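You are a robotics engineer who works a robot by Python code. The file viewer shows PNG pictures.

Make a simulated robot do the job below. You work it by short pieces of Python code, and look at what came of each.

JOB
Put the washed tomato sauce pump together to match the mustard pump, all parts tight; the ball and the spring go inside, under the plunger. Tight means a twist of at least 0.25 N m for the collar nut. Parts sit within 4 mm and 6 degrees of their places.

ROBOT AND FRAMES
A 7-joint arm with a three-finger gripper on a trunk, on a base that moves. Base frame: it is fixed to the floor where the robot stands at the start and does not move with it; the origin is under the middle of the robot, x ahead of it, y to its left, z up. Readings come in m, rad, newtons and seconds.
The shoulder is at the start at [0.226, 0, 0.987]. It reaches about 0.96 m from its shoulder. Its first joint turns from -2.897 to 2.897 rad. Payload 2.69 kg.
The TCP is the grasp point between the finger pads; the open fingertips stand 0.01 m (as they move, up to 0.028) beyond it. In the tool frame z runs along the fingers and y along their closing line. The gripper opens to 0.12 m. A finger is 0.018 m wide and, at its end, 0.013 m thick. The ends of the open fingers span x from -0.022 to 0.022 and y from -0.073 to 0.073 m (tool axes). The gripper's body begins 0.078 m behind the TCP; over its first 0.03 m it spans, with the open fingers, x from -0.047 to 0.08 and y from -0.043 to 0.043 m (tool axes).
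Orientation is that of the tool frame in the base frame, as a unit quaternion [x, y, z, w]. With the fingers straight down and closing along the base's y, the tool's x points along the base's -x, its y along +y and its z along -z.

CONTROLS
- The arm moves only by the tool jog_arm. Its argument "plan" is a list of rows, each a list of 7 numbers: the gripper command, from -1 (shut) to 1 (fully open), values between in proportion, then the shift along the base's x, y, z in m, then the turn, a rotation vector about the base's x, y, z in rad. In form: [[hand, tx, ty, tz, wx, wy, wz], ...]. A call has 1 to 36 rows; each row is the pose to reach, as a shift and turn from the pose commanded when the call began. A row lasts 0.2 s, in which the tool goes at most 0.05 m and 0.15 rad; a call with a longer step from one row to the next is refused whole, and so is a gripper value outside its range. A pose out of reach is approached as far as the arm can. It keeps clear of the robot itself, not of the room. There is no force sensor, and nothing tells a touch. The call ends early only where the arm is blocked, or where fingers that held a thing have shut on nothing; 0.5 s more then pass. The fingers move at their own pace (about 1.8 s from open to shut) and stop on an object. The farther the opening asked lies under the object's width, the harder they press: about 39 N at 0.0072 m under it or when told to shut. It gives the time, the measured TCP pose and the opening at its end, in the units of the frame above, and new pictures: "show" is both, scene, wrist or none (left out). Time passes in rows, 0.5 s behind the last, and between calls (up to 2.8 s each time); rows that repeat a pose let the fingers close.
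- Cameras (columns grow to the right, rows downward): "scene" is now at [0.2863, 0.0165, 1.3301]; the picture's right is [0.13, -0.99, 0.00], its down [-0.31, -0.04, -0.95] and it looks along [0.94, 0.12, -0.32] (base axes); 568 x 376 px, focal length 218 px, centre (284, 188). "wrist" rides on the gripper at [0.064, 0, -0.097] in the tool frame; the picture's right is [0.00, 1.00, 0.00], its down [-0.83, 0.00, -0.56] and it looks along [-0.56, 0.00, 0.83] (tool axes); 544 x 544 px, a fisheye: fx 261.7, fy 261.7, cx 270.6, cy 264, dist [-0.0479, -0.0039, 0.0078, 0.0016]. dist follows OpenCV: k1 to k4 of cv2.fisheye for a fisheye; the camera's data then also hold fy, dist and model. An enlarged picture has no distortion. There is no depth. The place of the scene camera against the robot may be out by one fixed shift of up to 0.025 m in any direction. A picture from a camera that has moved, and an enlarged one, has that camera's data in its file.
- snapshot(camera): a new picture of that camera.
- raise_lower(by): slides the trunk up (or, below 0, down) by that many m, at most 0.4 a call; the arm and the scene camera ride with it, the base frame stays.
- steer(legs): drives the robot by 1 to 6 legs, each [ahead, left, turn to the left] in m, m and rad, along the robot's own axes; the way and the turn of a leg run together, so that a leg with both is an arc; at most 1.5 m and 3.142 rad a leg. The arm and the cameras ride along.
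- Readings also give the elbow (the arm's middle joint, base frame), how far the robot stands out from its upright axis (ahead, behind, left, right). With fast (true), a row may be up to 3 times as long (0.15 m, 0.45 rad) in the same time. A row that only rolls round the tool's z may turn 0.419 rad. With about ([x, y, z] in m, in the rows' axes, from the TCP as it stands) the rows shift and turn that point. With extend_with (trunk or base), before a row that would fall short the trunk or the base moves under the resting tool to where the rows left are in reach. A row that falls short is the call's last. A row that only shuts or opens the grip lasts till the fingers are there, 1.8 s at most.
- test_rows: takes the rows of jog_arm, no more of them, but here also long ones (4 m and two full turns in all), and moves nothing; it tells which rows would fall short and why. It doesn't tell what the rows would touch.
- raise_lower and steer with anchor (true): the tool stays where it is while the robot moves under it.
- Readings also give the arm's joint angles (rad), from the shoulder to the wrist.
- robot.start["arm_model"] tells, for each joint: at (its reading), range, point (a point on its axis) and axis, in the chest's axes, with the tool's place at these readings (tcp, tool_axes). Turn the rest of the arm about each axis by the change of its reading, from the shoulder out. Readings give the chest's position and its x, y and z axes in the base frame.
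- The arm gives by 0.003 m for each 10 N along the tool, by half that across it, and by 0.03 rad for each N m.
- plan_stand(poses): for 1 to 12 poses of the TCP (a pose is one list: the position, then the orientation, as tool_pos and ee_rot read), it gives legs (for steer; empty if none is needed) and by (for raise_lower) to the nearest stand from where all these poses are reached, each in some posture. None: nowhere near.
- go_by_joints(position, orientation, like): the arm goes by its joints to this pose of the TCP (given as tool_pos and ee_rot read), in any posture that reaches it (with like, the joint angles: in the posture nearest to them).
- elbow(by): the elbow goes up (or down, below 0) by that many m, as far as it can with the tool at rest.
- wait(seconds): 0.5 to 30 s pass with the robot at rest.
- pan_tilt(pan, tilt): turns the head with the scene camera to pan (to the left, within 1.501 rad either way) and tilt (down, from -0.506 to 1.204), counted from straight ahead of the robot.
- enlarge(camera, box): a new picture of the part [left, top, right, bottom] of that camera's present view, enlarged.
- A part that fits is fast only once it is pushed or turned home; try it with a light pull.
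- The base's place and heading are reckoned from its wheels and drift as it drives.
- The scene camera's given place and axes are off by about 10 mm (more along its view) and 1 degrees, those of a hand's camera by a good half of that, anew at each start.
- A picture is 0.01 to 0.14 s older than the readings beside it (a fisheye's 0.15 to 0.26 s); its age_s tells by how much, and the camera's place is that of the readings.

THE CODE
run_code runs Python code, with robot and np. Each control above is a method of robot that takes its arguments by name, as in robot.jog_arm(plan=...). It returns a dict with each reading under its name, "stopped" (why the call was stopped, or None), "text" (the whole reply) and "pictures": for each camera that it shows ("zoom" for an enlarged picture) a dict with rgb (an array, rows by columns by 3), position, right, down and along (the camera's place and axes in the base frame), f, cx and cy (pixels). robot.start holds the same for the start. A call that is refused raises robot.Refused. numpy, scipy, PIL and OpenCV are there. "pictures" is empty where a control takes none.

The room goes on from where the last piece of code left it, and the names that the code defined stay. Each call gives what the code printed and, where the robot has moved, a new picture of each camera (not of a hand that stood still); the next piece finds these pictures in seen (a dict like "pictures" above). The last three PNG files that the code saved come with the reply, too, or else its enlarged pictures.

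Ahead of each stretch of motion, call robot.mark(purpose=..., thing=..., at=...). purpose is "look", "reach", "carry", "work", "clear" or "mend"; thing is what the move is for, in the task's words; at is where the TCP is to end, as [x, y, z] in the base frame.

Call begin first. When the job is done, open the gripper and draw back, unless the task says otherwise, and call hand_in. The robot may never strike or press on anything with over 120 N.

Request:
begin()

```text
The code runs in /workdir/runs/start0.
t: 0.0
tool_pos: [0.4476, -0.369, 0.9992]
ee_rot: [0.0, 1.0, 0.0, 0.0]
grip_width: 0.1199
joint angles: [1.976, 1.812, -1.096, 1.826, 1.948, -1.948, -0.017]
elbow: [0.1192, -0.3324, 1.089]
trunk travel left (down, up): [-0.564, 0.049]
robot x, y, heading: [0.0013, 0.0026, -0.0]
stands out: [0.495, 0.306, 0.306, 0.451]
chest position: [0.1248, 0.0005, 0.9881]
chest axes: [[1.0, 0.0, 0.0], [0.0, 1.0, 0.0], [0.0, 0.0, 1.0]]
head pan, tilt: [0.126, 0.321]
at 0 s; pictures: scene, wrist
```

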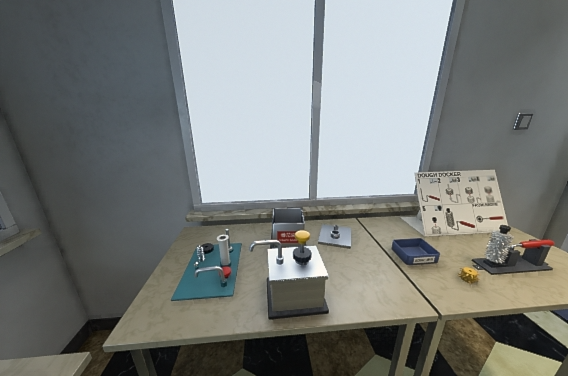

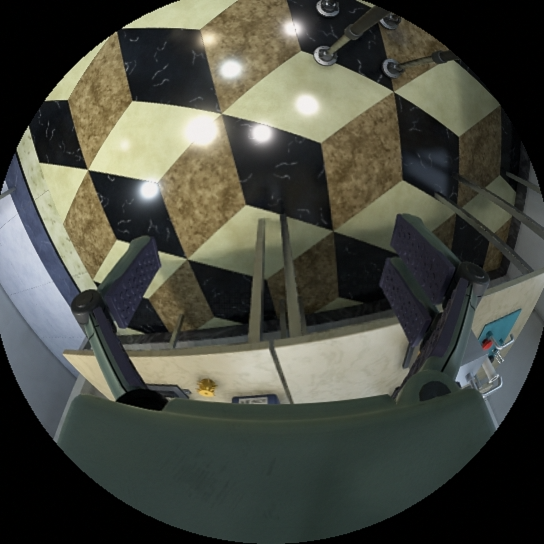

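```python
print(robot.start.keys())
print(robot.start['text'])
print(robot.start['arm_model'])
from PIL import Image
def sv(p,name,scale=1):
    im=Image.fromarray(p['rgb'])
    if scale!=1: im=im.resize((int(im.width*scale),int(im.height*scale)),Image.LANCZOS)
    im.save(name)
z1=robot.enlarge(camera='scene',box=[160,190,370,330])
z2=robot.enlarge(camera='scene',box=[170,220,260,310])
z3=robot.enlarge(camera='scene',box=[245,195,360,285])
for z in (z1,z2,z3):
    p=z['pictures']['zoom']; print({k:(v if k!='rgb' else v.shape) for k,v in p.items()})
print({k:(v if k!='rgb' else v.shape) for k,v in robot.start['pictures']['wrist'].items()})
```

```text
dict_keys(['stopped', 'text', 't', 'tool_pos', 'ee_rot', 'grip_width', 'joint angles', 'elbow', 'trunk travel left (down, up)', 'robot x, y, heading', 'stands out', 'chest position', 'chest axes', 'head pan, tilt', 'pictures', 'arm_model'])
t: 0.0
tool_pos: [0.4476, -0.369, 0.9992]
ee_rot: [0.0, 1.0, 0.0, 0.0]
grip_width: 0.1199
joint angles: [1.976, 1.812, -1.096, 1.826, 1.948, -1.948, -0.017]
elbow: [0.1192, -0.3324, 1.089]
trunk travel left (down, up): [-0.564, 0.049]
robot x, y, heading: [0.0013, 0.0026, -0.0]
stands out: [0.495, 0.306, 0.306, 0.451]
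chest position: [0.1248, 0.0005, 0.9881]
chest axes: [[1.0, 0.0, 0.0], [0.0, 1.0, 0.0], [0.0, 0.0, 1.0]]
head pan, tilt: [0.126, 0.321]
{'at': [1.97641, 1.81148, -1.09676, 1.82527, 1.94814, -1.94849, -0.01798], 'range': [[-2.86234, 2.86234], [-1.15192, 2.16421], [-2.56563, 2.56563], [0.03491, 2.56563], [-2.86234, 2.86234], [-2.00713, 2.00713], [-3.00197, 3.00197]], 'point': [[0.1, 0.0, 0.1], [0.1, 0.0, 0.0], [0.0586, -0.0964, 0.0257], [-0.0076, -0.3301, 0.1014], [0.094, -0.3649, 0.156], [0.3215, -0.3694, 0.2464], [0.3215, -0.3694, 0.1764]], 'axis': [[0.0, 0.0, -1.0], [-0.9189, 0.3946, 0.0], [-0.3832, -0.8924, 0.2384], [-0.3358, 0.375, 0.8641], [0.9292, -0.0184, 0.3691], [-0.0197, -0.9998, -0.0003], [0.0004, 0.0003, -1.0]], 'slides': [False, False, False, False, False, False, False], 'tcp': [0.3216, -0.3694, 0.011], 'tool_axes': [[-1.0, 0.0017, -0.0004], [0.0017, 1.0, 0.0003], [0.0004, 0.0003, -1.0]]}
{'position': array([0.2863, 0.0165, 1.3301]), 'right': array([ 0.1254, -0.9921,  0.    ]), 'down': array([-0.3125, -0.0395, -0.9491]), 'along': array([ 0.9416,  0.1191, -0.315 ]), 'f': 584.8, 'cx': 335.0, 'cy': -5.4, 'age_s': 0.052, 'rgb': (376, 568, 3)}
{'position': array([0.2863, 0.0165, 1.3301]), 'right': array([ 0.1254, -0.9921,  0.    ]), 'down': array([-0.3125, -0.0395, -0.9491]), 'along': array([ 0.9416,  0.1191, -0.315 ]), 'f': 909.8, 'cx': 572.3, 'cy': -133.7, 'age_s': 0.052, 'rgb': (376, 568, 3)}
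{'position': array([0.2863, 0.0165, 1.3301]), 'right': array([ 0.1254, -0.9921,  0.    ]), 'down': array([-0.3125, -0.0395, -0.9491]), 'along': array([ 0.9416,  0.1191, -0.315 ]), 'f': 909.8, 'cx': 206.7, 'cy': -29.2, 'age_s': 0.052, 'rgb': (376, 568, 3)}
{'position': array([ 0.3836, -0.3703,  1.0941]), 'right': array([-0.0027,  1.    ,  0.    ]), 'down': array([0.8314, 0.0022, 0.5557]), 'along': array([ 0.5557,  0.0016, -0.8314]), 'f': 261.7, 'cx': 270.6, 'cy': 264.0, 'fy': 261.7, 'dist': array([-0.0479, -0.0039,  0.0078,  0.0016]), 'model': 'fisheye', 'age_s': 0.198, 'rgb': (544, 544, 3)}
at 0 s; pictures: 002_zoom.png, 003_zoom.png, 004_zoom.png
```

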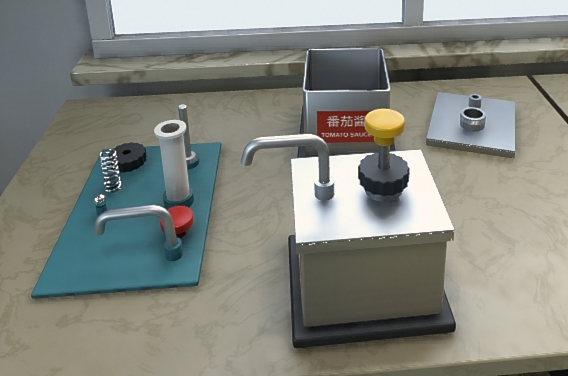

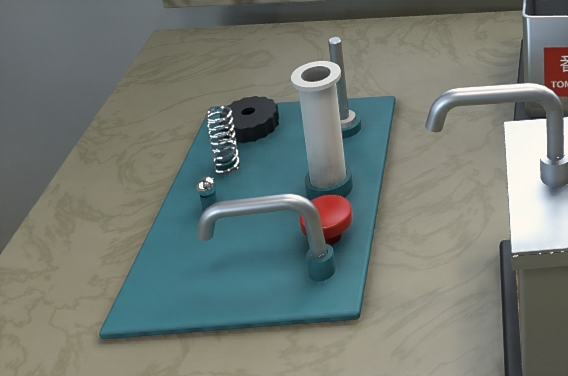

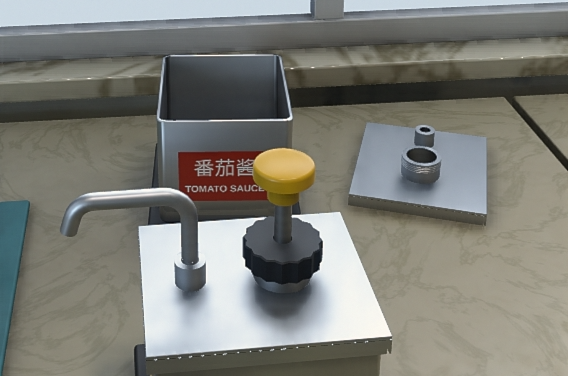

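```python
import cv2
from scipy.spatial.transform import Rotation as R
def zoom(cam,cx,cy,w,h=None,name=None,scale=1):
    if h is None: h = w*376/568 if cam=='scene' else w
    z=robot.enlarge(camera=cam,box=[int(round(cx-w/2)),int(round(cy-h/2)),int(round(cx+w/2)),int(round(cy+h/2))])['pictures']['zoom']
    if name: sv(z,name,scale)
    return z
def ray(p,u,v):
    if p.get('model')=='fisheye':
        K=np.array([[p['f'],0,p['cx']],[0,p['fy'],p['cy']],[0,0,1.]])
        xd=(u-p['cx'])/p['f']; yd=(v-p['cy'])/p['fy']
        td=np.hypot(xd,yd); k=p['dist']; t=td
        for _ in range(20):
            t=td/(1+k[0]*t**2+k[1]*t**4+k[2]*t**6+k[3]*t**8)
        s=np.sin(t)/max(td,1e-9)
        d=p['right']*xd*s+p['down']*yd*s+p['along']*np.cos(t)
    else:
        d=p['right']*(u-p['cx'])/p['f']+p['down']*(v-p['cy'])/p['f']+p['along']
    return np.array(p['position'],float),d/np.linalg.norm(d)
def atz(p,u,v,z):
    o,d=ray(p,u,v); return o+d*(z-o[2])/d[2]
def proj(p,X):
    X=np.asarray(X,float); d=X-p['position']
    x=d@p['right'];y=d@p['down'];zz=d@p['along']
    if p.get('model')=='fisheye':
        r=np.hypot(x,y); t=np.arctan2(r,zz); k=p['dist']
        td=t*(1+k[0]*t**2+k[1]*t**4+k[2]*t**6+k[3]*t**8)
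        return np.stack([p['cx']+p['f']*td*x/r,p['cy']+p['fy']*td*y/r],-1)
    return np.stack([p['cx']+p['f']*x/zz,p['cy']+p['f']*y/zz],-1)
def tri(obs):
    A=np.zeros((3,3));b=np.zeros(3);rs=[]
    for p,u,v in obs:
        o,d=ray(p,u,v);M=np.eye(3)-np.outer(d,d);A+=M;b+=M@o;rs.append((o,M))
    X=np.linalg.solve(A,b)
    return X,[float(np.linalg.norm(M@(X-o))) for o,M in rs]
np.set_printoptions(precision=4,suppress=True)
A1=zoom('scene',215,255,95,name='a1.png',scale=2)
A2=zoom('scene',290,255,95,name='a2.png',scale=2)
A3=zoom('scene',315,230,95,name='a3.png',scale=2)
A0=z1['pictures']['zoom']
S0=robot.start['pictures']['scene'];W0=robot.start['pictures']['wrist']
```

```text
at 0 s; pictures: a1.png, a2.png, a3.png
```

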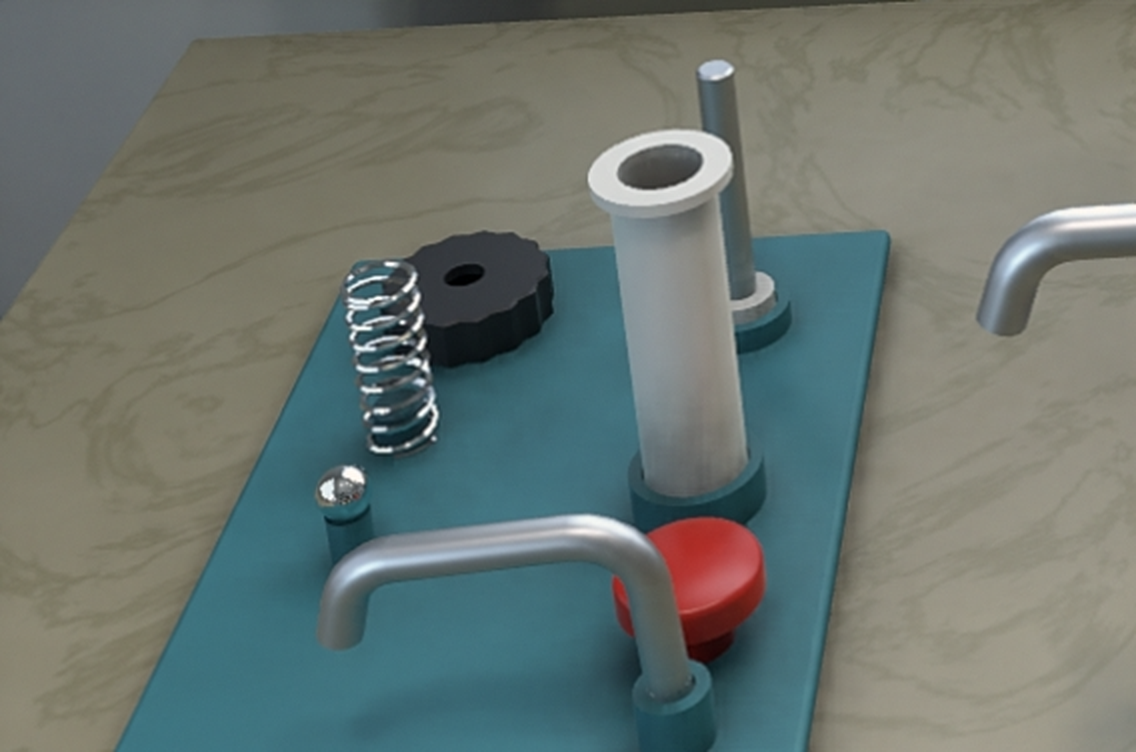

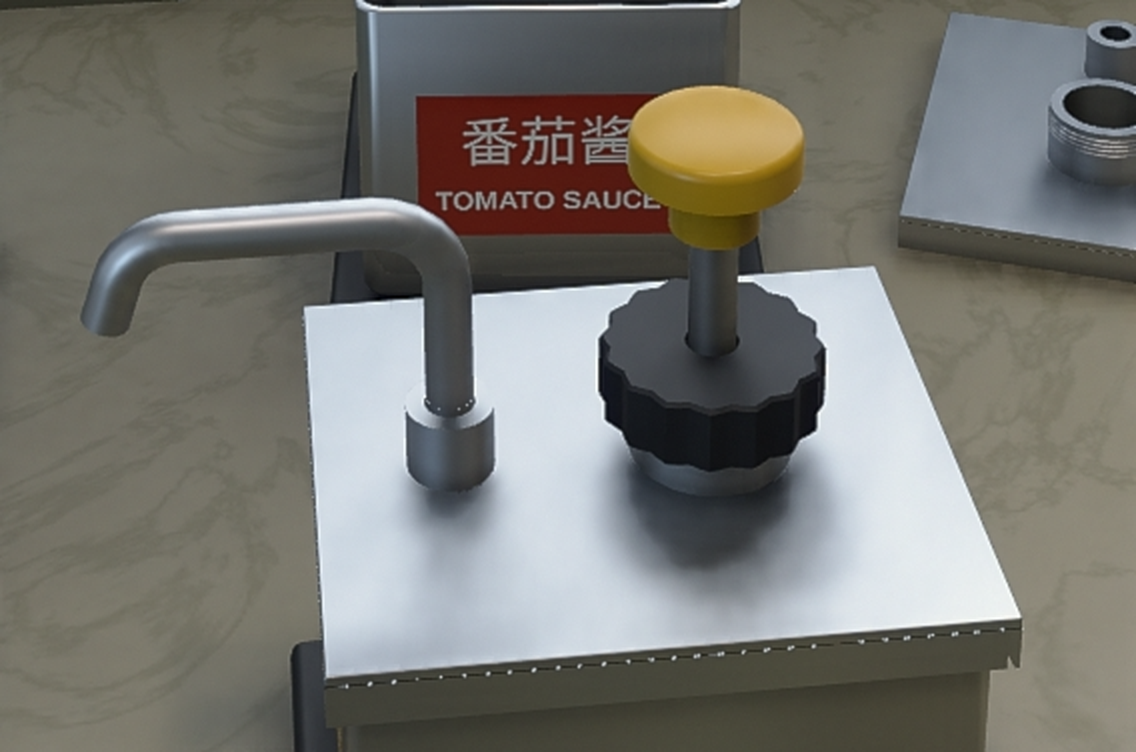

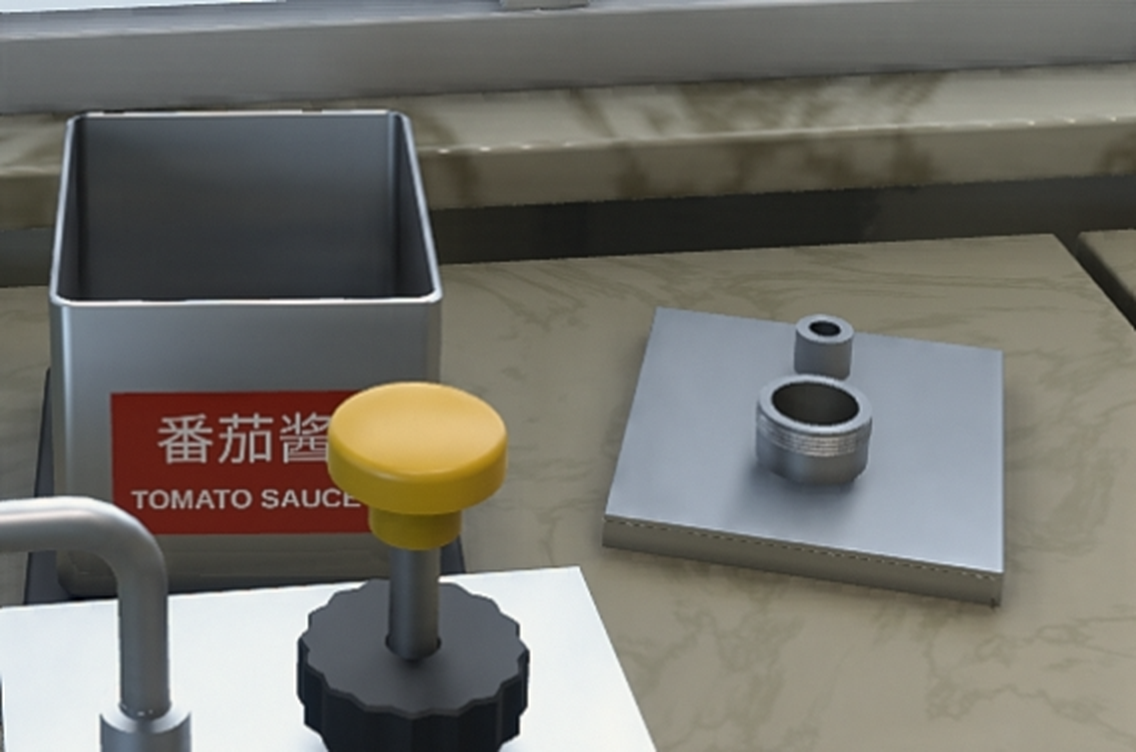

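```python
B1=zoom('wrist',495,345,90,name='b1.png',scale=1.5)
B2=zoom('wrist',250,370,120,name='b2.png',scale=1.5)
B3=zoom('scene',430,280,140,name='b3.png',scale=2)
for p in (B1,B2,B3): print({k:(v if k!='rgb' else v.shape) for k,v in p.items()})
```

```text
{'position': array([ 0.3836, -0.3703,  1.0941]), 'right': array([-0.0027,  1.    ,  0.    ]), 'down': array([0.8314, 0.0022, 0.5557]), 'along': array([ 0.5557,  0.0016, -0.8314]), 'f': 275.7, 'cx': -47.4, 'cy': -47.4, 'age_s': 0.198, 'rgb': (544, 544, 3)}
{'position': array([ 0.3836, -0.3703,  1.0941]), 'right': array([-0.0027,  1.    ,  0.    ]), 'down': array([0.8314, 0.0022, 0.5557]), 'along': array([ 0.5557,  0.0016, -0.8314]), 'f': 884.2, 'cx': 362.0, 'cy': -158.0, 'age_s': 0.198, 'rgb': (544, 544, 3)}
{'position': array([0.2863, 0.0165, 1.3301]), 'right': array([ 0.1254, -0.9921,  0.    ]), 'down': array([-0.3125, -0.0395, -0.9491]), 'along': array([ 0.9416,  0.1191, -0.315 ]), 'f': 883.5, 'cx': -308.3, 'cy': -185.3, 'age_s': 0.052, 'rgb': (376, 568, 3)}
at 0 s; pictures: b1.png, b2.png, b3.png
```

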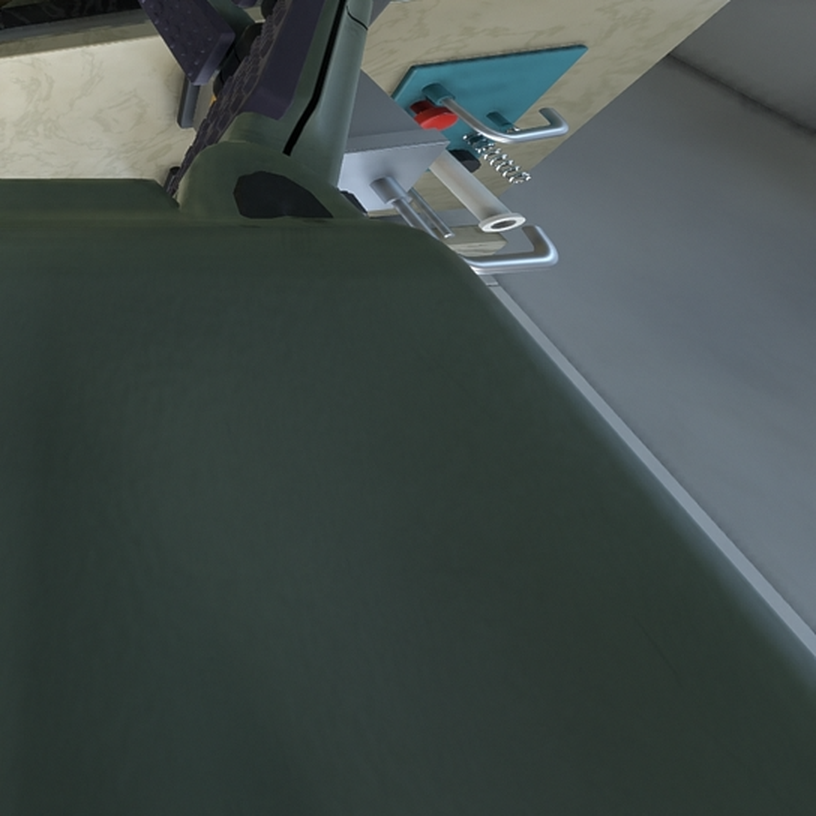

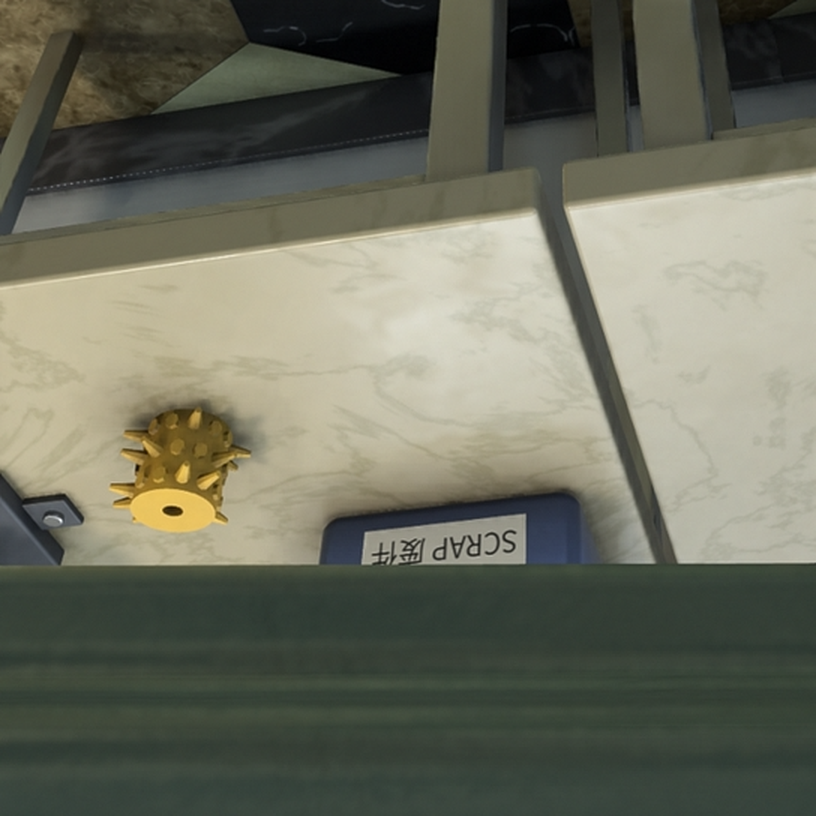

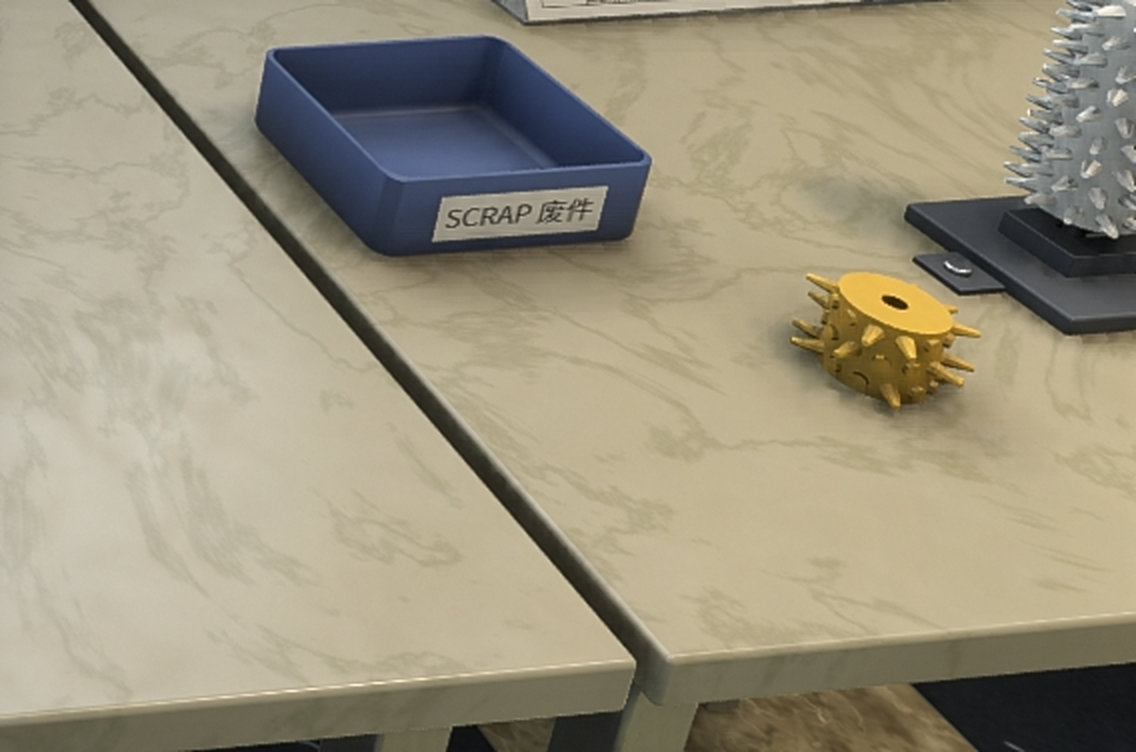

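```python
def o(p,u,v,s): return (p,(u+0.5)/s-0.5,(v+0.5)/s-0.5)
print('corner',tri([o(B2,565,206,1.5),o(B3,633,659,2)]))
print('corner2',tri([o(B2,537,208,1.5),o(B3,670,657,2)]))
print('hole',tri([o(B2,173,511,1.5),o(B3,895,302,2)]))
print('label',tri([o(B2,526,514,1.5),o(B3,432,242,2)]))
print('mat FL',tri([o(B1,587,46,1.5),o(A0,32,294,1)]))
print('mat FR',tri([o(B1,413,67,1.5),o(A0,198,283,1)]))
print('cyl top',tri([o(B1,502,222,1.5),o(A1,660,166,2)]))
print('mustard lid FL',tri([o(B1,447,144,1.5),o(A2,325,682,2)]))
for z in (0.72,0.75):
    print(z)
    for n,(u,v) in dict(tFL=(103,346),tFR=(438,316),tBL=(184,227),tBR=(355,218)).items(): print(n,atz(S0,u,v,z))
    for n,(u,v) in dict(mFL=(32,296),mFR=(198,285),mBR=(221,143),pFL=(293,346),pFR=(455,331),lidFL=(427,148),lidFR=(515,156)).items(): print(n,atz(A0,u,v,z))
```

```text
corner (array([ 0.8164, -0.3636,  0.7724]), [0.01126667337990551, 0.01126667337990543])
corner2 (array([ 0.8152, -0.3746,  0.7752]), [0.012019128405029503, 0.012019128405029784])
hole (array([ 0.9762, -0.5343,  0.811 ]), [0.015773143180059318, 0.01577314318005896])
label (array([ 1.0374, -0.3816,  0.7805]), [0.01479889639614226, 0.014798896396142507])
mat FL (array([0.8   , 0.4614, 0.7457]), [0.006887960609460716, 0.006887960609460575])
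mat FR (array([0.8374, 0.2617, 0.75  ]), [0.007640514495752254, 0.007640514495752161])
cyl top (array([0.9819, 0.3472, 0.8752]), [0.010913399216101983, 0.010913399216102095])
mustard lid FL (array([0.7737, 0.1213, 0.8847]), [0.005343959258173853, 0.005343959258173756])
0.72
tFL [0.6576 0.5727 0.72  ]
tFR [ 0.8781 -0.4068  0.72  ]
tBL [1.3281 0.7305 0.72  ]
tBR [ 1.5722 -0.2706  0.72  ]
mFL [0.8292 0.4814 0.72  ]
mFR [0.8737 0.274  0.72  ]
mBR [1.2059 0.3485 0.72  ]
pFL [0.7996 0.1313 0.72  ]
pFR [ 0.8444 -0.0595  0.72  ]
lidFL [ 1.2376 -0.0347  0.72  ]
lidFR [ 1.2316 -0.192   0.72  ]
0.75
tFL [0.6393 0.5454 0.75  ]
tFR [ 0.849 -0.386  0.75 ]
tBL [1.2768 0.6954 0.75  ]
tBR [ 1.5089 -0.2565  0.75  ]
mFL [0.8025 0.4585 0.75  ]
mFR [0.8448 0.2614 0.75  ]
mBR [1.1607 0.3322 0.75  ]
pFL [0.7743 0.1257 0.75  ]
pFR [ 0.817  -0.0557  0.75  ]
lidFL [ 1.1908 -0.0322  0.75  ]
lidFR [ 1.1851 -0.1817  0.75  ]
at 0 s; pictures: none, as the robot has not moved
```

```python
zt=0.76
def az(p,u,v,s,z): return atz(*o(p,u,v,s),z)
est=dict(
 nut=az(A1,465,273,2,zt+0.028), spring=az(A1,402,432,2,zt+0.006), ball=az(A1,343,490,2,zt+0.04),
 cyl=az(A1,698,505,2,zt+0.006), plunger=az(A1,742,322,2,zt+0.006), knob=az(A1,690,565,2,zt+0.033), spout=az(A1,673,685,2,zt+0.03),
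 lidneck=az(A3,812,455,2,zt+0.014), lidsock=az(A3,822,365,2,zt+0.014))
for k,v in est.items(): print(k,v)
lc=[az(A3,u,v,2,zt+0.014) for u,v in [(606,515),(1003,573),(1002,351),(657,308)]]
print(np.array(lc),[np.linalg.norm(lc[i]-lc[i-1]) for i in range(4)])
for h in (0.11,0.12,0.13,0.14):
    mc=[az(A2,u,v,2,zt+h) for u,v in [(325,681),(1021,619),(874,266),(304,308)]]
    print(h,np.mean(mc,0),[np.linalg.norm(mc[i]-mc[i-1]) for i in range(4)], np.arctan2(*(mc[3]-mc[0])[[1,0]]))
    jc=[az(A3,u,v,2,zt+h) for u,v in [(50,304),(443,301),(405,111),(70,114)]]
    print(h,np.mean(jc,0),[np.linalg.norm(jc[i]-jc[i-1]) for i in range(4)], np.arctan2(*(jc[3]-jc[0])[[1,0]]))
tFL=atz(S0,103,346,zt);tFR=atz(S0,438,316,zt);print(tFL,tFR)
e=tFL-tFR;print(np.arctan2(-e[0],e[1]))
C1=zoom('scene',284,300,400,name='c1.png',scale=2)
C2=zoom('scene',297,295,95,name='c2.png',scale=2)
```

```text
nut [1.0599 0.456  0.788 ]
spring [0.998  0.4512 0.766 ]
ball [0.9256 0.4293 0.8   ]
cyl [0.974  0.3364 0.766 ]
plunger [1.0742 0.359  0.766 ]
knob [0.9142 0.313  0.793 ]
spout [0.8683 0.3002 0.79  ]
lidneck [ 1.2387 -0.1131  0.774 ]
lidsock [ 1.3138 -0.1244  0.774 ]
[[ 1.1839 -0.0301  0.774 ]
 [ 1.1626 -0.1756  0.774 ]
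 [ 1.3361 -0.2028  0.774 ]
 [ 1.3571 -0.0564  0.774 ]] [np.float64(0.17527190330090917), np.float64(0.14696939928262787), np.float64(0.17557783972126226), np.float64(0.14787974847791568)]
0.11 [0.8984 0.0559 0.87  ] [np.float64(0.16004510472268857), np.float64(0.17843828537331474), np.float64(0.16059403452774867), np.float64(0.179542396806276)] 0.2294596360402024
0.11 [1.2443 0.1182 0.87  ] [np.float64(0.17449845041435952), np.float64(0.14582813716666124), np.float64(0.17537104422396452), np.float64(0.14547356609480702)] 0.128032525921969
0.12 [0.8851 0.0551 0.88  ] [np.float64(0.15656661950811152), np.float64(0.17456003531086497), np.float64(0.15710361865016237), np.float64(0.17564014953815443)] 0.22945963604020245
0.12 [1.2235 0.116  0.88  ] [np.float64(0.1707058303227629), np.float64(0.14265864929083727), np.float64(0.17155945882461737), np.float64(0.14231178461046)] 0.12803252592196881
0.13 [0.8718 0.0542 0.89  ] [np.float64(0.15308813429353454), np.float64(0.1706817852484152), np.float64(0.15361320277257592), np.float64(0.17173790227003272)] 0.22945963604020198
0.13 [1.2027 0.1138 0.89  ] [np.float64(0.16691321023116631), np.float64(0.13948916141501327), np.float64(0.16774787342527003), np.float64(0.13915000312611295)] 0.12803252592196893
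0.14 [0.8585 0.0534 0.9   ] [np.float64(0.14960964907895752), np.float64(0.1668035351859654), np.float64(0.1501227868949895), np.float64(0.1678356550019111)] 0.2294596360402022
0.14 [1.1818 0.1116 0.9   ] [np.float64(0.1631205901395697), np.float64(0.13631967353918928), np.float64(0.16393628802592292), np.float64(0.13598822164176586)] 0.12803252592196873
[0.6332 0.5363 0.76  ] [ 0.8393 -0.3791  0.76  ]
0.2214367951615016
Traceback (most recent call last):
  File "code5", line 17, in <module>
    C1=zoom('scene',284,300,400,name='c1.png',scale=2)
  File "code2", line 6, in zoom
    z=robot.enlarge(camera=cam,box=[int(round(cx-w/2)),int(round(cy-h/2)),int(round(cx+w/2)),int(round(cy+h/2))])['pictures']['zoom']
      ~~~~~~~~~~~~~^^^^^^^^^^^^^^^^^^^^^^^^^^^^^^^^^^^^^^^^^^^^^^^^^^^^^^^^^^^^^^^^^^^^^^^^^^^^^^^^^^^^^^^^^^^^^^
Refused: 432 is not a number from 0 to 376
at 0 s; pictures: none, as the robot has not moved
```

```python
def zoom(cam,cx,cy,w,h=None,name=None,scale=1):
    W,H=(568,376) if cam=='scene' else (544,544)
    if h is None: h = w*H/W
    l=int(round(min(max(cx-w/2,0),W-w)));t=int(round(min(max(cy-h/2,0),H-h)))
    z=robot.enlarge(camera=cam,box=[l,t,min(W,l+int(round(w))),min(H,t+int(round(h)))])['pictures']['zoom']
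    if name: sv(z,name,scale)
    return z
print(repr(robot.start['tool_pos']),repr(robot.start['ee_rot']),robot.start['joint angles'])
nb=az(A2,710,440,2,0.885); oo,d=ray(*o(A2,716,130,2)); s=np.linalg.norm((nb-oo)[:2])/np.linalg.norm(d[:2]); print('knob top',nb,oo+d*s)
R0=R.from_quat([0,1,0,0])
def Q(psi): return (R.from_rotvec([0,0,psi])*R0)
def P7(p,psi): return list(map(float,p))+list(map(float,Q(psi).as_quat()))
poses=[P7([1.24,-0.113,0.81],1.4),P7([1.24,-0.113,0.97],1.4),P7([1.22,0.115,1.1],0.13),P7([1.22,0.115,0.92],-1.44),P7([1.06,0.456,0.8],0.22),P7([0.868,0.3,0.85],0.22),P7([0.868,0.3,1.05],0.22),P7([0.974,0.336,1.08],0.22)]
r=robot.plan_stand(poses=poses);print(r['text'])
AM=robot.start['arm_model']
def fk(q,full=False):
    T=np.eye(4);pts=[]
    for i in range(7):
        a=np.array(AM['axis'][i]);a=a/np.linalg.norm(a);p=np.array(AM['point'][i])
        pts.append((T@np.r_[p,1])[:3])
        Rm=R.from_rotvec(a*(q[i]-AM['at'][i])).as_matrix();Ti=np.eye(4);Ti[:3,:3]=Rm;Ti[:3,3]=p-Rm@p;T=T@Ti
    tp=(T@np.r_[AM['tcp'],1])[:3];Rt=T[:3,:3]@np.array(AM['tool_axes']).T
    return (tp,Rt,np.array(pts)) if full else (tp,Rt)
print(fk(robot.start['joint angles']))
print(fk([0,0,0,0,0,0,0],True))
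C1=zoom('scene',284,300,400,name='c1.png',scale=2)
C2=zoom('scene',297,295,95,name='c2.png',scale=2)
print(robot.test_rows(plan=[[1,0.2,0.1,0,0,0,1.0]])['text'])
```

```text
[0.4476, -0.369, 0.9992] [0.0, 1.0, 0.0, 0.0] [1.976, 1.812, -1.096, 1.826, 1.948, -1.948, -0.017]
knob top [0.8851 0.0336 0.885 ] [0.8851 0.0345 0.9812]
legs: [[0.525, 0.075, 0.0]]
by: 0.0
(array([ 0.3219, -0.3691,  0.0113]), array([[-1.    ,  0.0015,  0.0011],
       [ 0.0015,  1.    , -0.0009],
       [-0.0011, -0.0009, -1.    ]]))
(array([ 0.1   , -0.0001, -0.9554]), array([[-1.    ,  0.0001, -0.    ],
       [ 0.0001,  1.    ,  0.    ],
       [ 0.    ,  0.    , -1.    ]]), array([[ 0.1   ,  0.    ,  0.1   ],
       [ 0.1   ,  0.    ,  0.    ],
       [ 0.1   , -0.    , -0.108 ],
       [ 0.1352,  0.    , -0.36  ],
       [ 0.1   , -0.    , -0.4752],
       [ 0.1   ,  0.    , -0.72  ],
       [ 0.0999, -0.    , -0.79  ]]))
every row is in reach
at 0 s; pictures: scene, wrist, c1.png, c2.png
```

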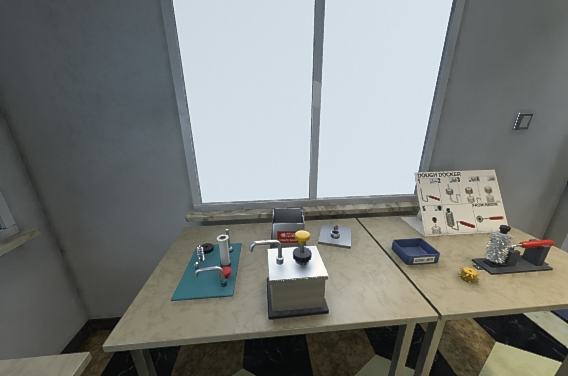

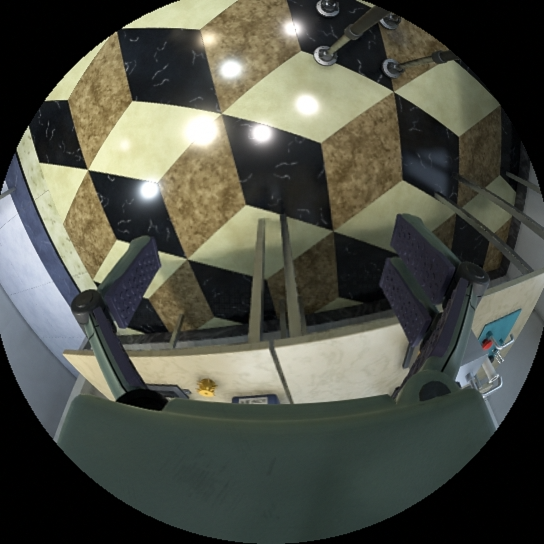

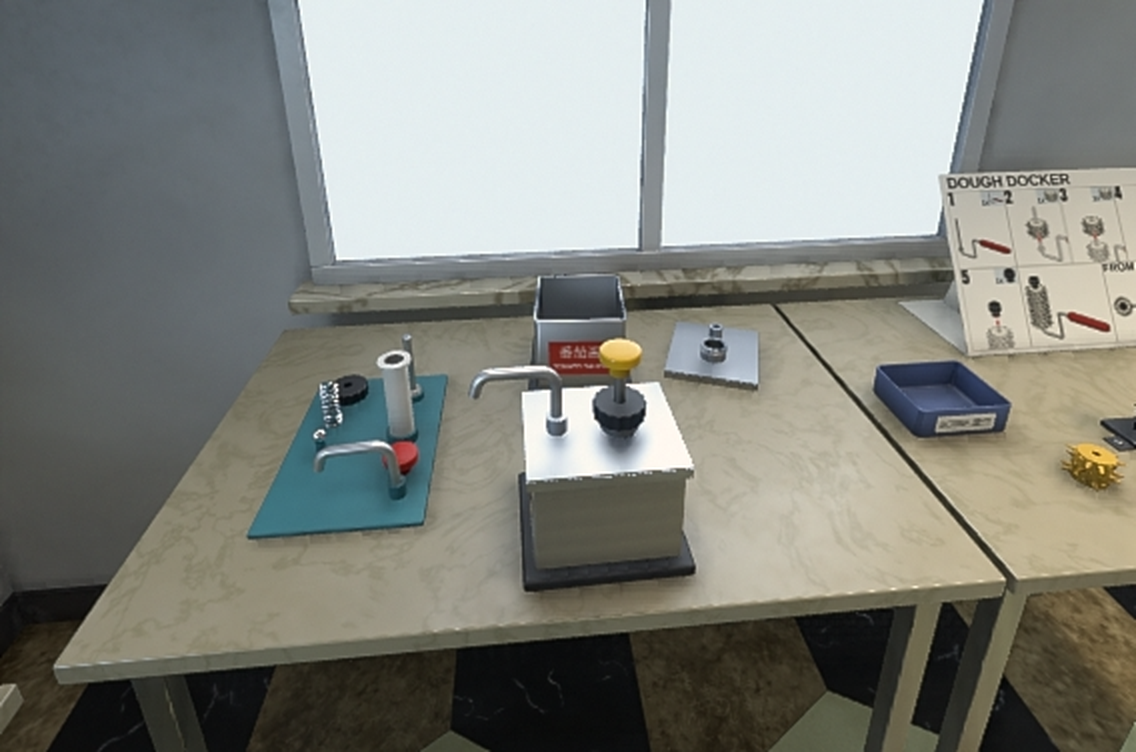

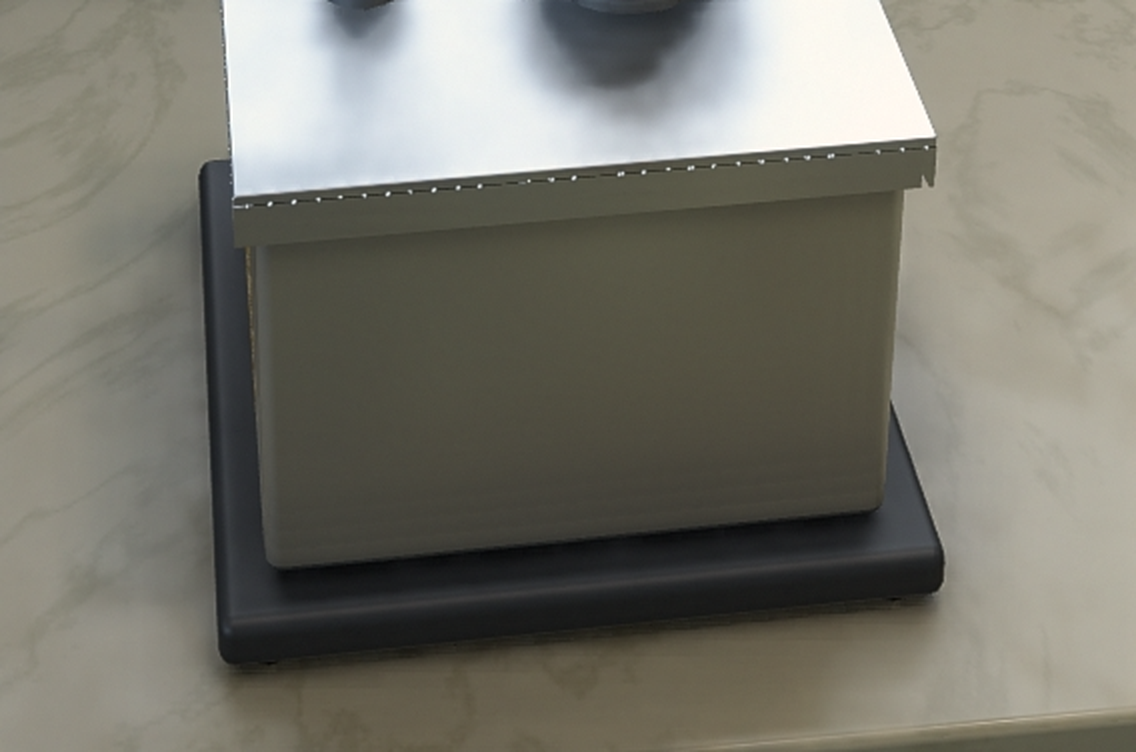

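```python
from scipy.optimize import least_squares
rng=np.array(AM['range'])
def ik(p,Rt,chest,head,q0,ez=None):
    Rc=R.from_rotvec([0,0,head]).as_matrix()
    pl=Rc.T@(np.array(p)-chest);Rl=Rc.T@Rt
    def f(q):
        tp,Rr,pts=fk(q,True)
        r=[(tp-pl)*100,R.from_matrix(Rr@Rl.T).as_rotvec()*30,(q-q0)*0.001]
        if ez is not None:r.append([(pts[3][2]-ez)*1.0])
        return np.concatenate(r)
    s=least_squares(f,np.clip(q0,rng[:,0]+1e-3,rng[:,1]-1e-3),bounds=(rng[:,0],rng[:,1]))
    tp,Rr,pts=fk(s.x,True)
    return s.x,np.linalg.norm(tp-pl),(Rc@pts.T).T+chest
def segd(P,a,b):
    t=np.clip((P-a)@(b-a)/((b-a)@(b-a)),0,1);return np.linalg.norm(P-a-t*(b-a))
hd=0.222;N=np.array([np.cos(hd),np.sin(hd),0]);T=np.array([-np.sin(hd),np.cos(hd),0])
knobM=np.array([0.885,0.034,0.982])
keys=[('lid',[1.24,-0.113,0.81],1.4),('lidup',[1.24,-0.113,0.97],1.4),('jarhi',[1.22,0.115,1.08],1.0),('jar',[1.22,0.115,0.92],-1.44),('nut',[1.06,0.456,0.8],0.22),('spout',[0.868,0.3,0.84],0.22),('spoutup',[0.868,0.3,1.0],0.22),('cylup',[0.974,0.336,1.08],0.22),('ball',[0.926,0.43,0.81],0.22)]
for n,t in [(0.42,-0.03),(0.46,-0.06),(0.5,-0.08)]:
    chest=N*(n+0.125)+T*t+[0,0,1.035]
    print(n,t)
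    for nm,p,psi in keys:
        q,e,pts=ik(p,Q(psi).as_matrix(),chest,hd,np.array([0.7,1.9,-1.3,1.3,1.7,-1.6,0]),0.13)
        print('  ',nm,q.round(2),round(e,4),'elbow',pts[3].round(3),'clear',round(min(segd(knobM,pts[1],pts[3]),segd(knobM,pts[3],pts[5])),3))
```

```text
0.42 -0.03
   lid [ 0.97  2.01 -2.35  1.14  2.36 -1.16 -1.37] 0.0 elbow [ 0.899 -0.099  1.165] clear 0.167
   lidup [ 1.08  1.96 -1.75  0.99  1.99 -1.64 -1.29] 0.0 elbow [ 0.881 -0.12   1.165] clear 0.176
   jarhi [ 0.81  1.91 -1.27  1.12  1.76 -1.98 -0.38] 0.0 elbow [ 0.933 -0.047  1.165] clear 0.15
   jar [ 0.93  1.95 -1.71  1.4   1.97 -1.51  2.09] 0.0 elbow [ 0.914 -0.078  1.165] clear 0.159
   nut [ 0.27  1.98 -1.99  1.63  1.99 -1.16  1.19] 0.0 elbow [0.973 0.13  1.165] clear 0.165
   spout [ 0.81  1.94 -1.55  2.48  1.82 -1.3   1.64] 0.0 elbow [ 0.935 -0.044  1.165] clear 0.149
   spoutup [ 0.81  1.89 -1.05  2.3   2.16 -1.71  1.62] 0.0 elbow [ 0.932 -0.049  1.165] clear 0.15
   cylup [ 0.63  1.89 -1.05  1.84  2.05 -1.96  1.39] 0.0 elbow [0.956 0.008 1.165] clear 0.143
   ball [ 0.39  1.96 -1.79  2.06  1.83 -1.21  1.59] 0.0 elbow [0.973 0.092 1.165] clear 0.154
0.46 -0.06
   lid [ 1.17  1.99 -2.09  1.4   2.11 -1.18 -1.16] 0.0 elbow [ 0.902 -0.163  1.165] clear 0.162
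   lidup [ 1.25  1.94 -1.6   1.28  1.94 -1.65 -1.13] 0.0 elbow [ 0.886 -0.176  1.165] clear 0.168
   jarhi [ 0.9   1.91 -1.22  1.34  1.84 -1.98 -0.22] 0.0 elbow [ 0.964 -0.092  1.165] clear 0.137
   jar [ 1.    1.95 -1.63  1.6   1.94 -1.51  2.24] 0.0 elbow [ 0.945 -0.119  1.165] clear 0.145
   nut [ 0.23  1.98 -1.95  1.71  1.95 -1.17  1.32] 0.0 elbow [1.018 0.121 1.165] clear 0.142
   spout [ 0.68  1.94 -1.53  2.54  1.82 -1.3   1.83] 0.0 elbow [ 0.998 -0.026  1.165] clear 0.126
   spoutup [ 0.68  1.89 -1.01  2.35  2.19 -1.71  1.8 ] 0.0 elbow [ 0.996 -0.031  1.165] clear 0.127
   cylup [ 0.56  1.89 -1.01  1.91  2.09 -1.95  1.55] 0.0 elbow [1.008 0.009 1.165] clear 0.126
   ball [ 0.3   1.96 -1.77  2.11  1.82 -1.21  1.73] 0.0 elbow [1.019 0.102 1.165] clear 0.138
0.5 -0.08
   lid [ 1.31  1.98 -1.97  1.61  2.   -1.19 -1.05] 0.0 elbow [ 0.91  -0.201  1.165] clear 0.144
   lidup [ 1.37  1.94 -1.52  1.49  1.93 -1.65 -1.03] 0.0 elbow [ 0.894 -0.211  1.165] clear 0.148
   jarhi [ 0.97  1.9  -1.17  1.52  1.91 -1.97 -0.09] 0.0 elbow [ 0.993 -0.123  1.165] clear 0.121
   jar [ 1.08  1.94 -1.56  1.77  1.93 -1.51  2.35] 0.0 elbow [ 0.972 -0.148  1.165] clear 0.127
   nut [ 0.21  1.97 -1.91  1.8   1.91 -1.17  1.45] 0.0 elbow [1.06  0.118 1.165] clear 0.123
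   spout [ 0.55  1.93 -1.51  2.57  1.83 -1.31  1.99] 0.0049 elbow [1.055 0.007 1.163] clear 0.109
   spoutup [ 0.56  1.89 -0.98  2.39  2.22 -1.71  1.97] 0.0 elbow [ 1.051 -0.004  1.165] clear 0.11
   cylup [ 0.5   1.88 -0.97  1.98  2.14 -1.95  1.69] 0.0 elbow [1.056 0.017 1.165] clear 0.11
   ball [ 0.22  1.96 -1.76  2.16  1.81 -1.21  1.86] 0.0 elbow [1.061 0.116 1.165] clear 0.123
at 0 s; pictures: none, as the robot has not moved
```

```python
robot.mark(purpose='reach',thing='lid of the tomato sauce pump',at=[0.944,-0.196,1.047])
r=robot.raise_lower(by=0.048);print(r['text'])
r=robot.steer(legs=[[0.43,0.017,0.222]]);print(r['text'])
S1a=r['pictures']['scene']
robot.mark(purpose='look',thing='pump parts on the table',at=list(r['tool_pos']))
r=robot.pan_tilt(pan=0.0,tilt=0.9);print(r['text'])
r_stand=r
```

```text
t: 1.2
tool_pos: [0.4465, -0.37, 1.0465]
ee_rot: [0.0, 1.0, 0.0, 0.0]
grip_width: 0.1199
joint angles: [1.977, 1.812, -1.096, 1.824, 1.948, -1.948, -0.019]
elbow: [0.1174, -0.327, 1.1347]
trunk travel left (down, up): [-0.612, 0.001]
robot x, y, heading: [0.0013, 0.0026, -0.0]
stands out: [0.494, 0.306, 0.306, 0.451]
chest position: [0.1268, 0.0005, 1.0349]
chest axes: [[1.0, 0.0, -0.0001], [0.0, 1.0, 0.0001], [0.0001, -0.0001, 1.0]]
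head pan, tilt: [0.126, 0.321]
t: 3.9
tool_pos: [0.9488, -0.1958, 1.0466]
ee_rot: [-0.109, 0.994, 0.0, -0.001]
grip_width: 0.1199
joint angles: [1.976, 1.813, -1.096, 1.824, 1.95, -1.95, -0.019]
elbow: [0.6203, -0.2316, 1.1374]
trunk travel left (down, up): [-0.612, 0.002]
robot x, y, heading: [0.4302, 0.0659, 0.219]
stands out: [0.494, 0.306, 0.306, 0.451]
chest position: [0.5538, 0.0925, 1.0342]
chest axes: [[0.9754, 0.2206, 0.0005], [-0.2206, 0.9754, 0.0001], [-0.0005, -0.0003, 1.0]]
head pan, tilt: [0.126, 0.321]
t: 5.3
tool_pos: [0.9496, -0.1964, 1.0463]
ee_rot: [-0.11, 0.994, 0.0, -0.001]
grip_width: 0.1199
joint angles: [1.976, 1.813, -1.096, 1.824, 1.95, -1.95, -0.019]
elbow: [0.6202, -0.2291, 1.138]
trunk travel left (down, up): [-0.612, 0.002]
robot x, y, heading: [0.431, 0.0668, 0.229]
stands out: [0.494, 0.306, 0.306, 0.451]
chest position: [0.5547, 0.0936, 1.0349]
chest axes: [[0.9753, 0.2207, 0.0], [-0.2207, 0.9753, 0.0], [0.0, 0.0, 1.0]]
head pan, tilt: [0.002, 0.901]
at 5 s; pictures: scene, wrist
```

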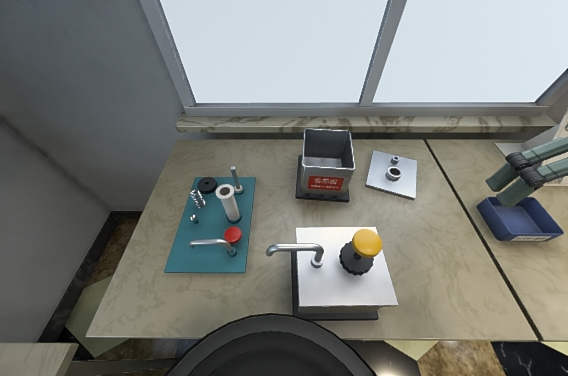

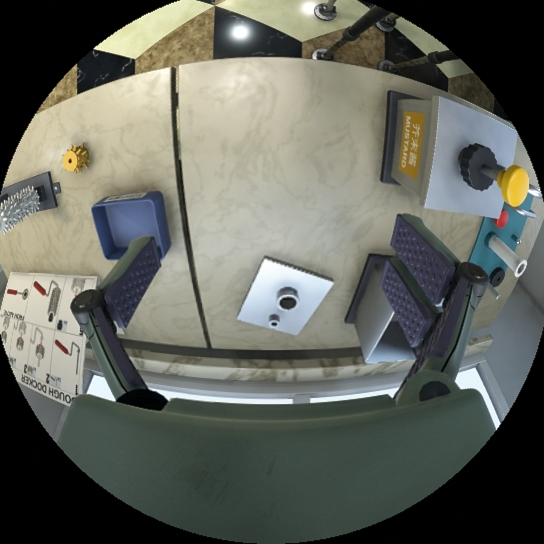

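```python
S1=seen['scene'];W1=seen['wrist']
D1=zoom('scene',335,272,150,name='d1.png',scale=2)
D2=zoom('scene',328,165,120,name='d2.png',scale=2)
D3=zoom('wrist',440,160,150,name='d3.png',scale=2)
for p in (S1,W1): print({k:(v if k!='rgb' else v.shape) for k,v in p.items()})
```

```text
{'position': array([0.6814, 0.1221, 1.3083]), 'right': array([ 0.2224, -0.975 ,  0.    ]), 'down': array([-0.7635, -0.1741, -0.6218]), 'along': array([ 0.6063,  0.1383, -0.7832]), 'f': 217.8, 'cx': 284.0, 'cy': 188.0, 'age_s': 0.032, 'rgb': (376, 568, 3)}
{'position': array([ 0.8871, -0.2096,  1.143 ]), 'right': array([-0.2242,  0.9745, -0.001 ]), 'down': array([0.8097, 0.1868, 0.5563]), 'along': array([ 0.5422,  0.1239, -0.831 ]), 'f': 261.7, 'cx': 270.6, 'cy': 264.0, 'fy': 261.7, 'dist': array([-0.0479, -0.0039,  0.0078,  0.0016]), 'model': 'fisheye', 'age_s': 0.211, 'rgb': (544, 544, 3)}
at 5 s; pictures: d1.png, d2.png, d3.png
```

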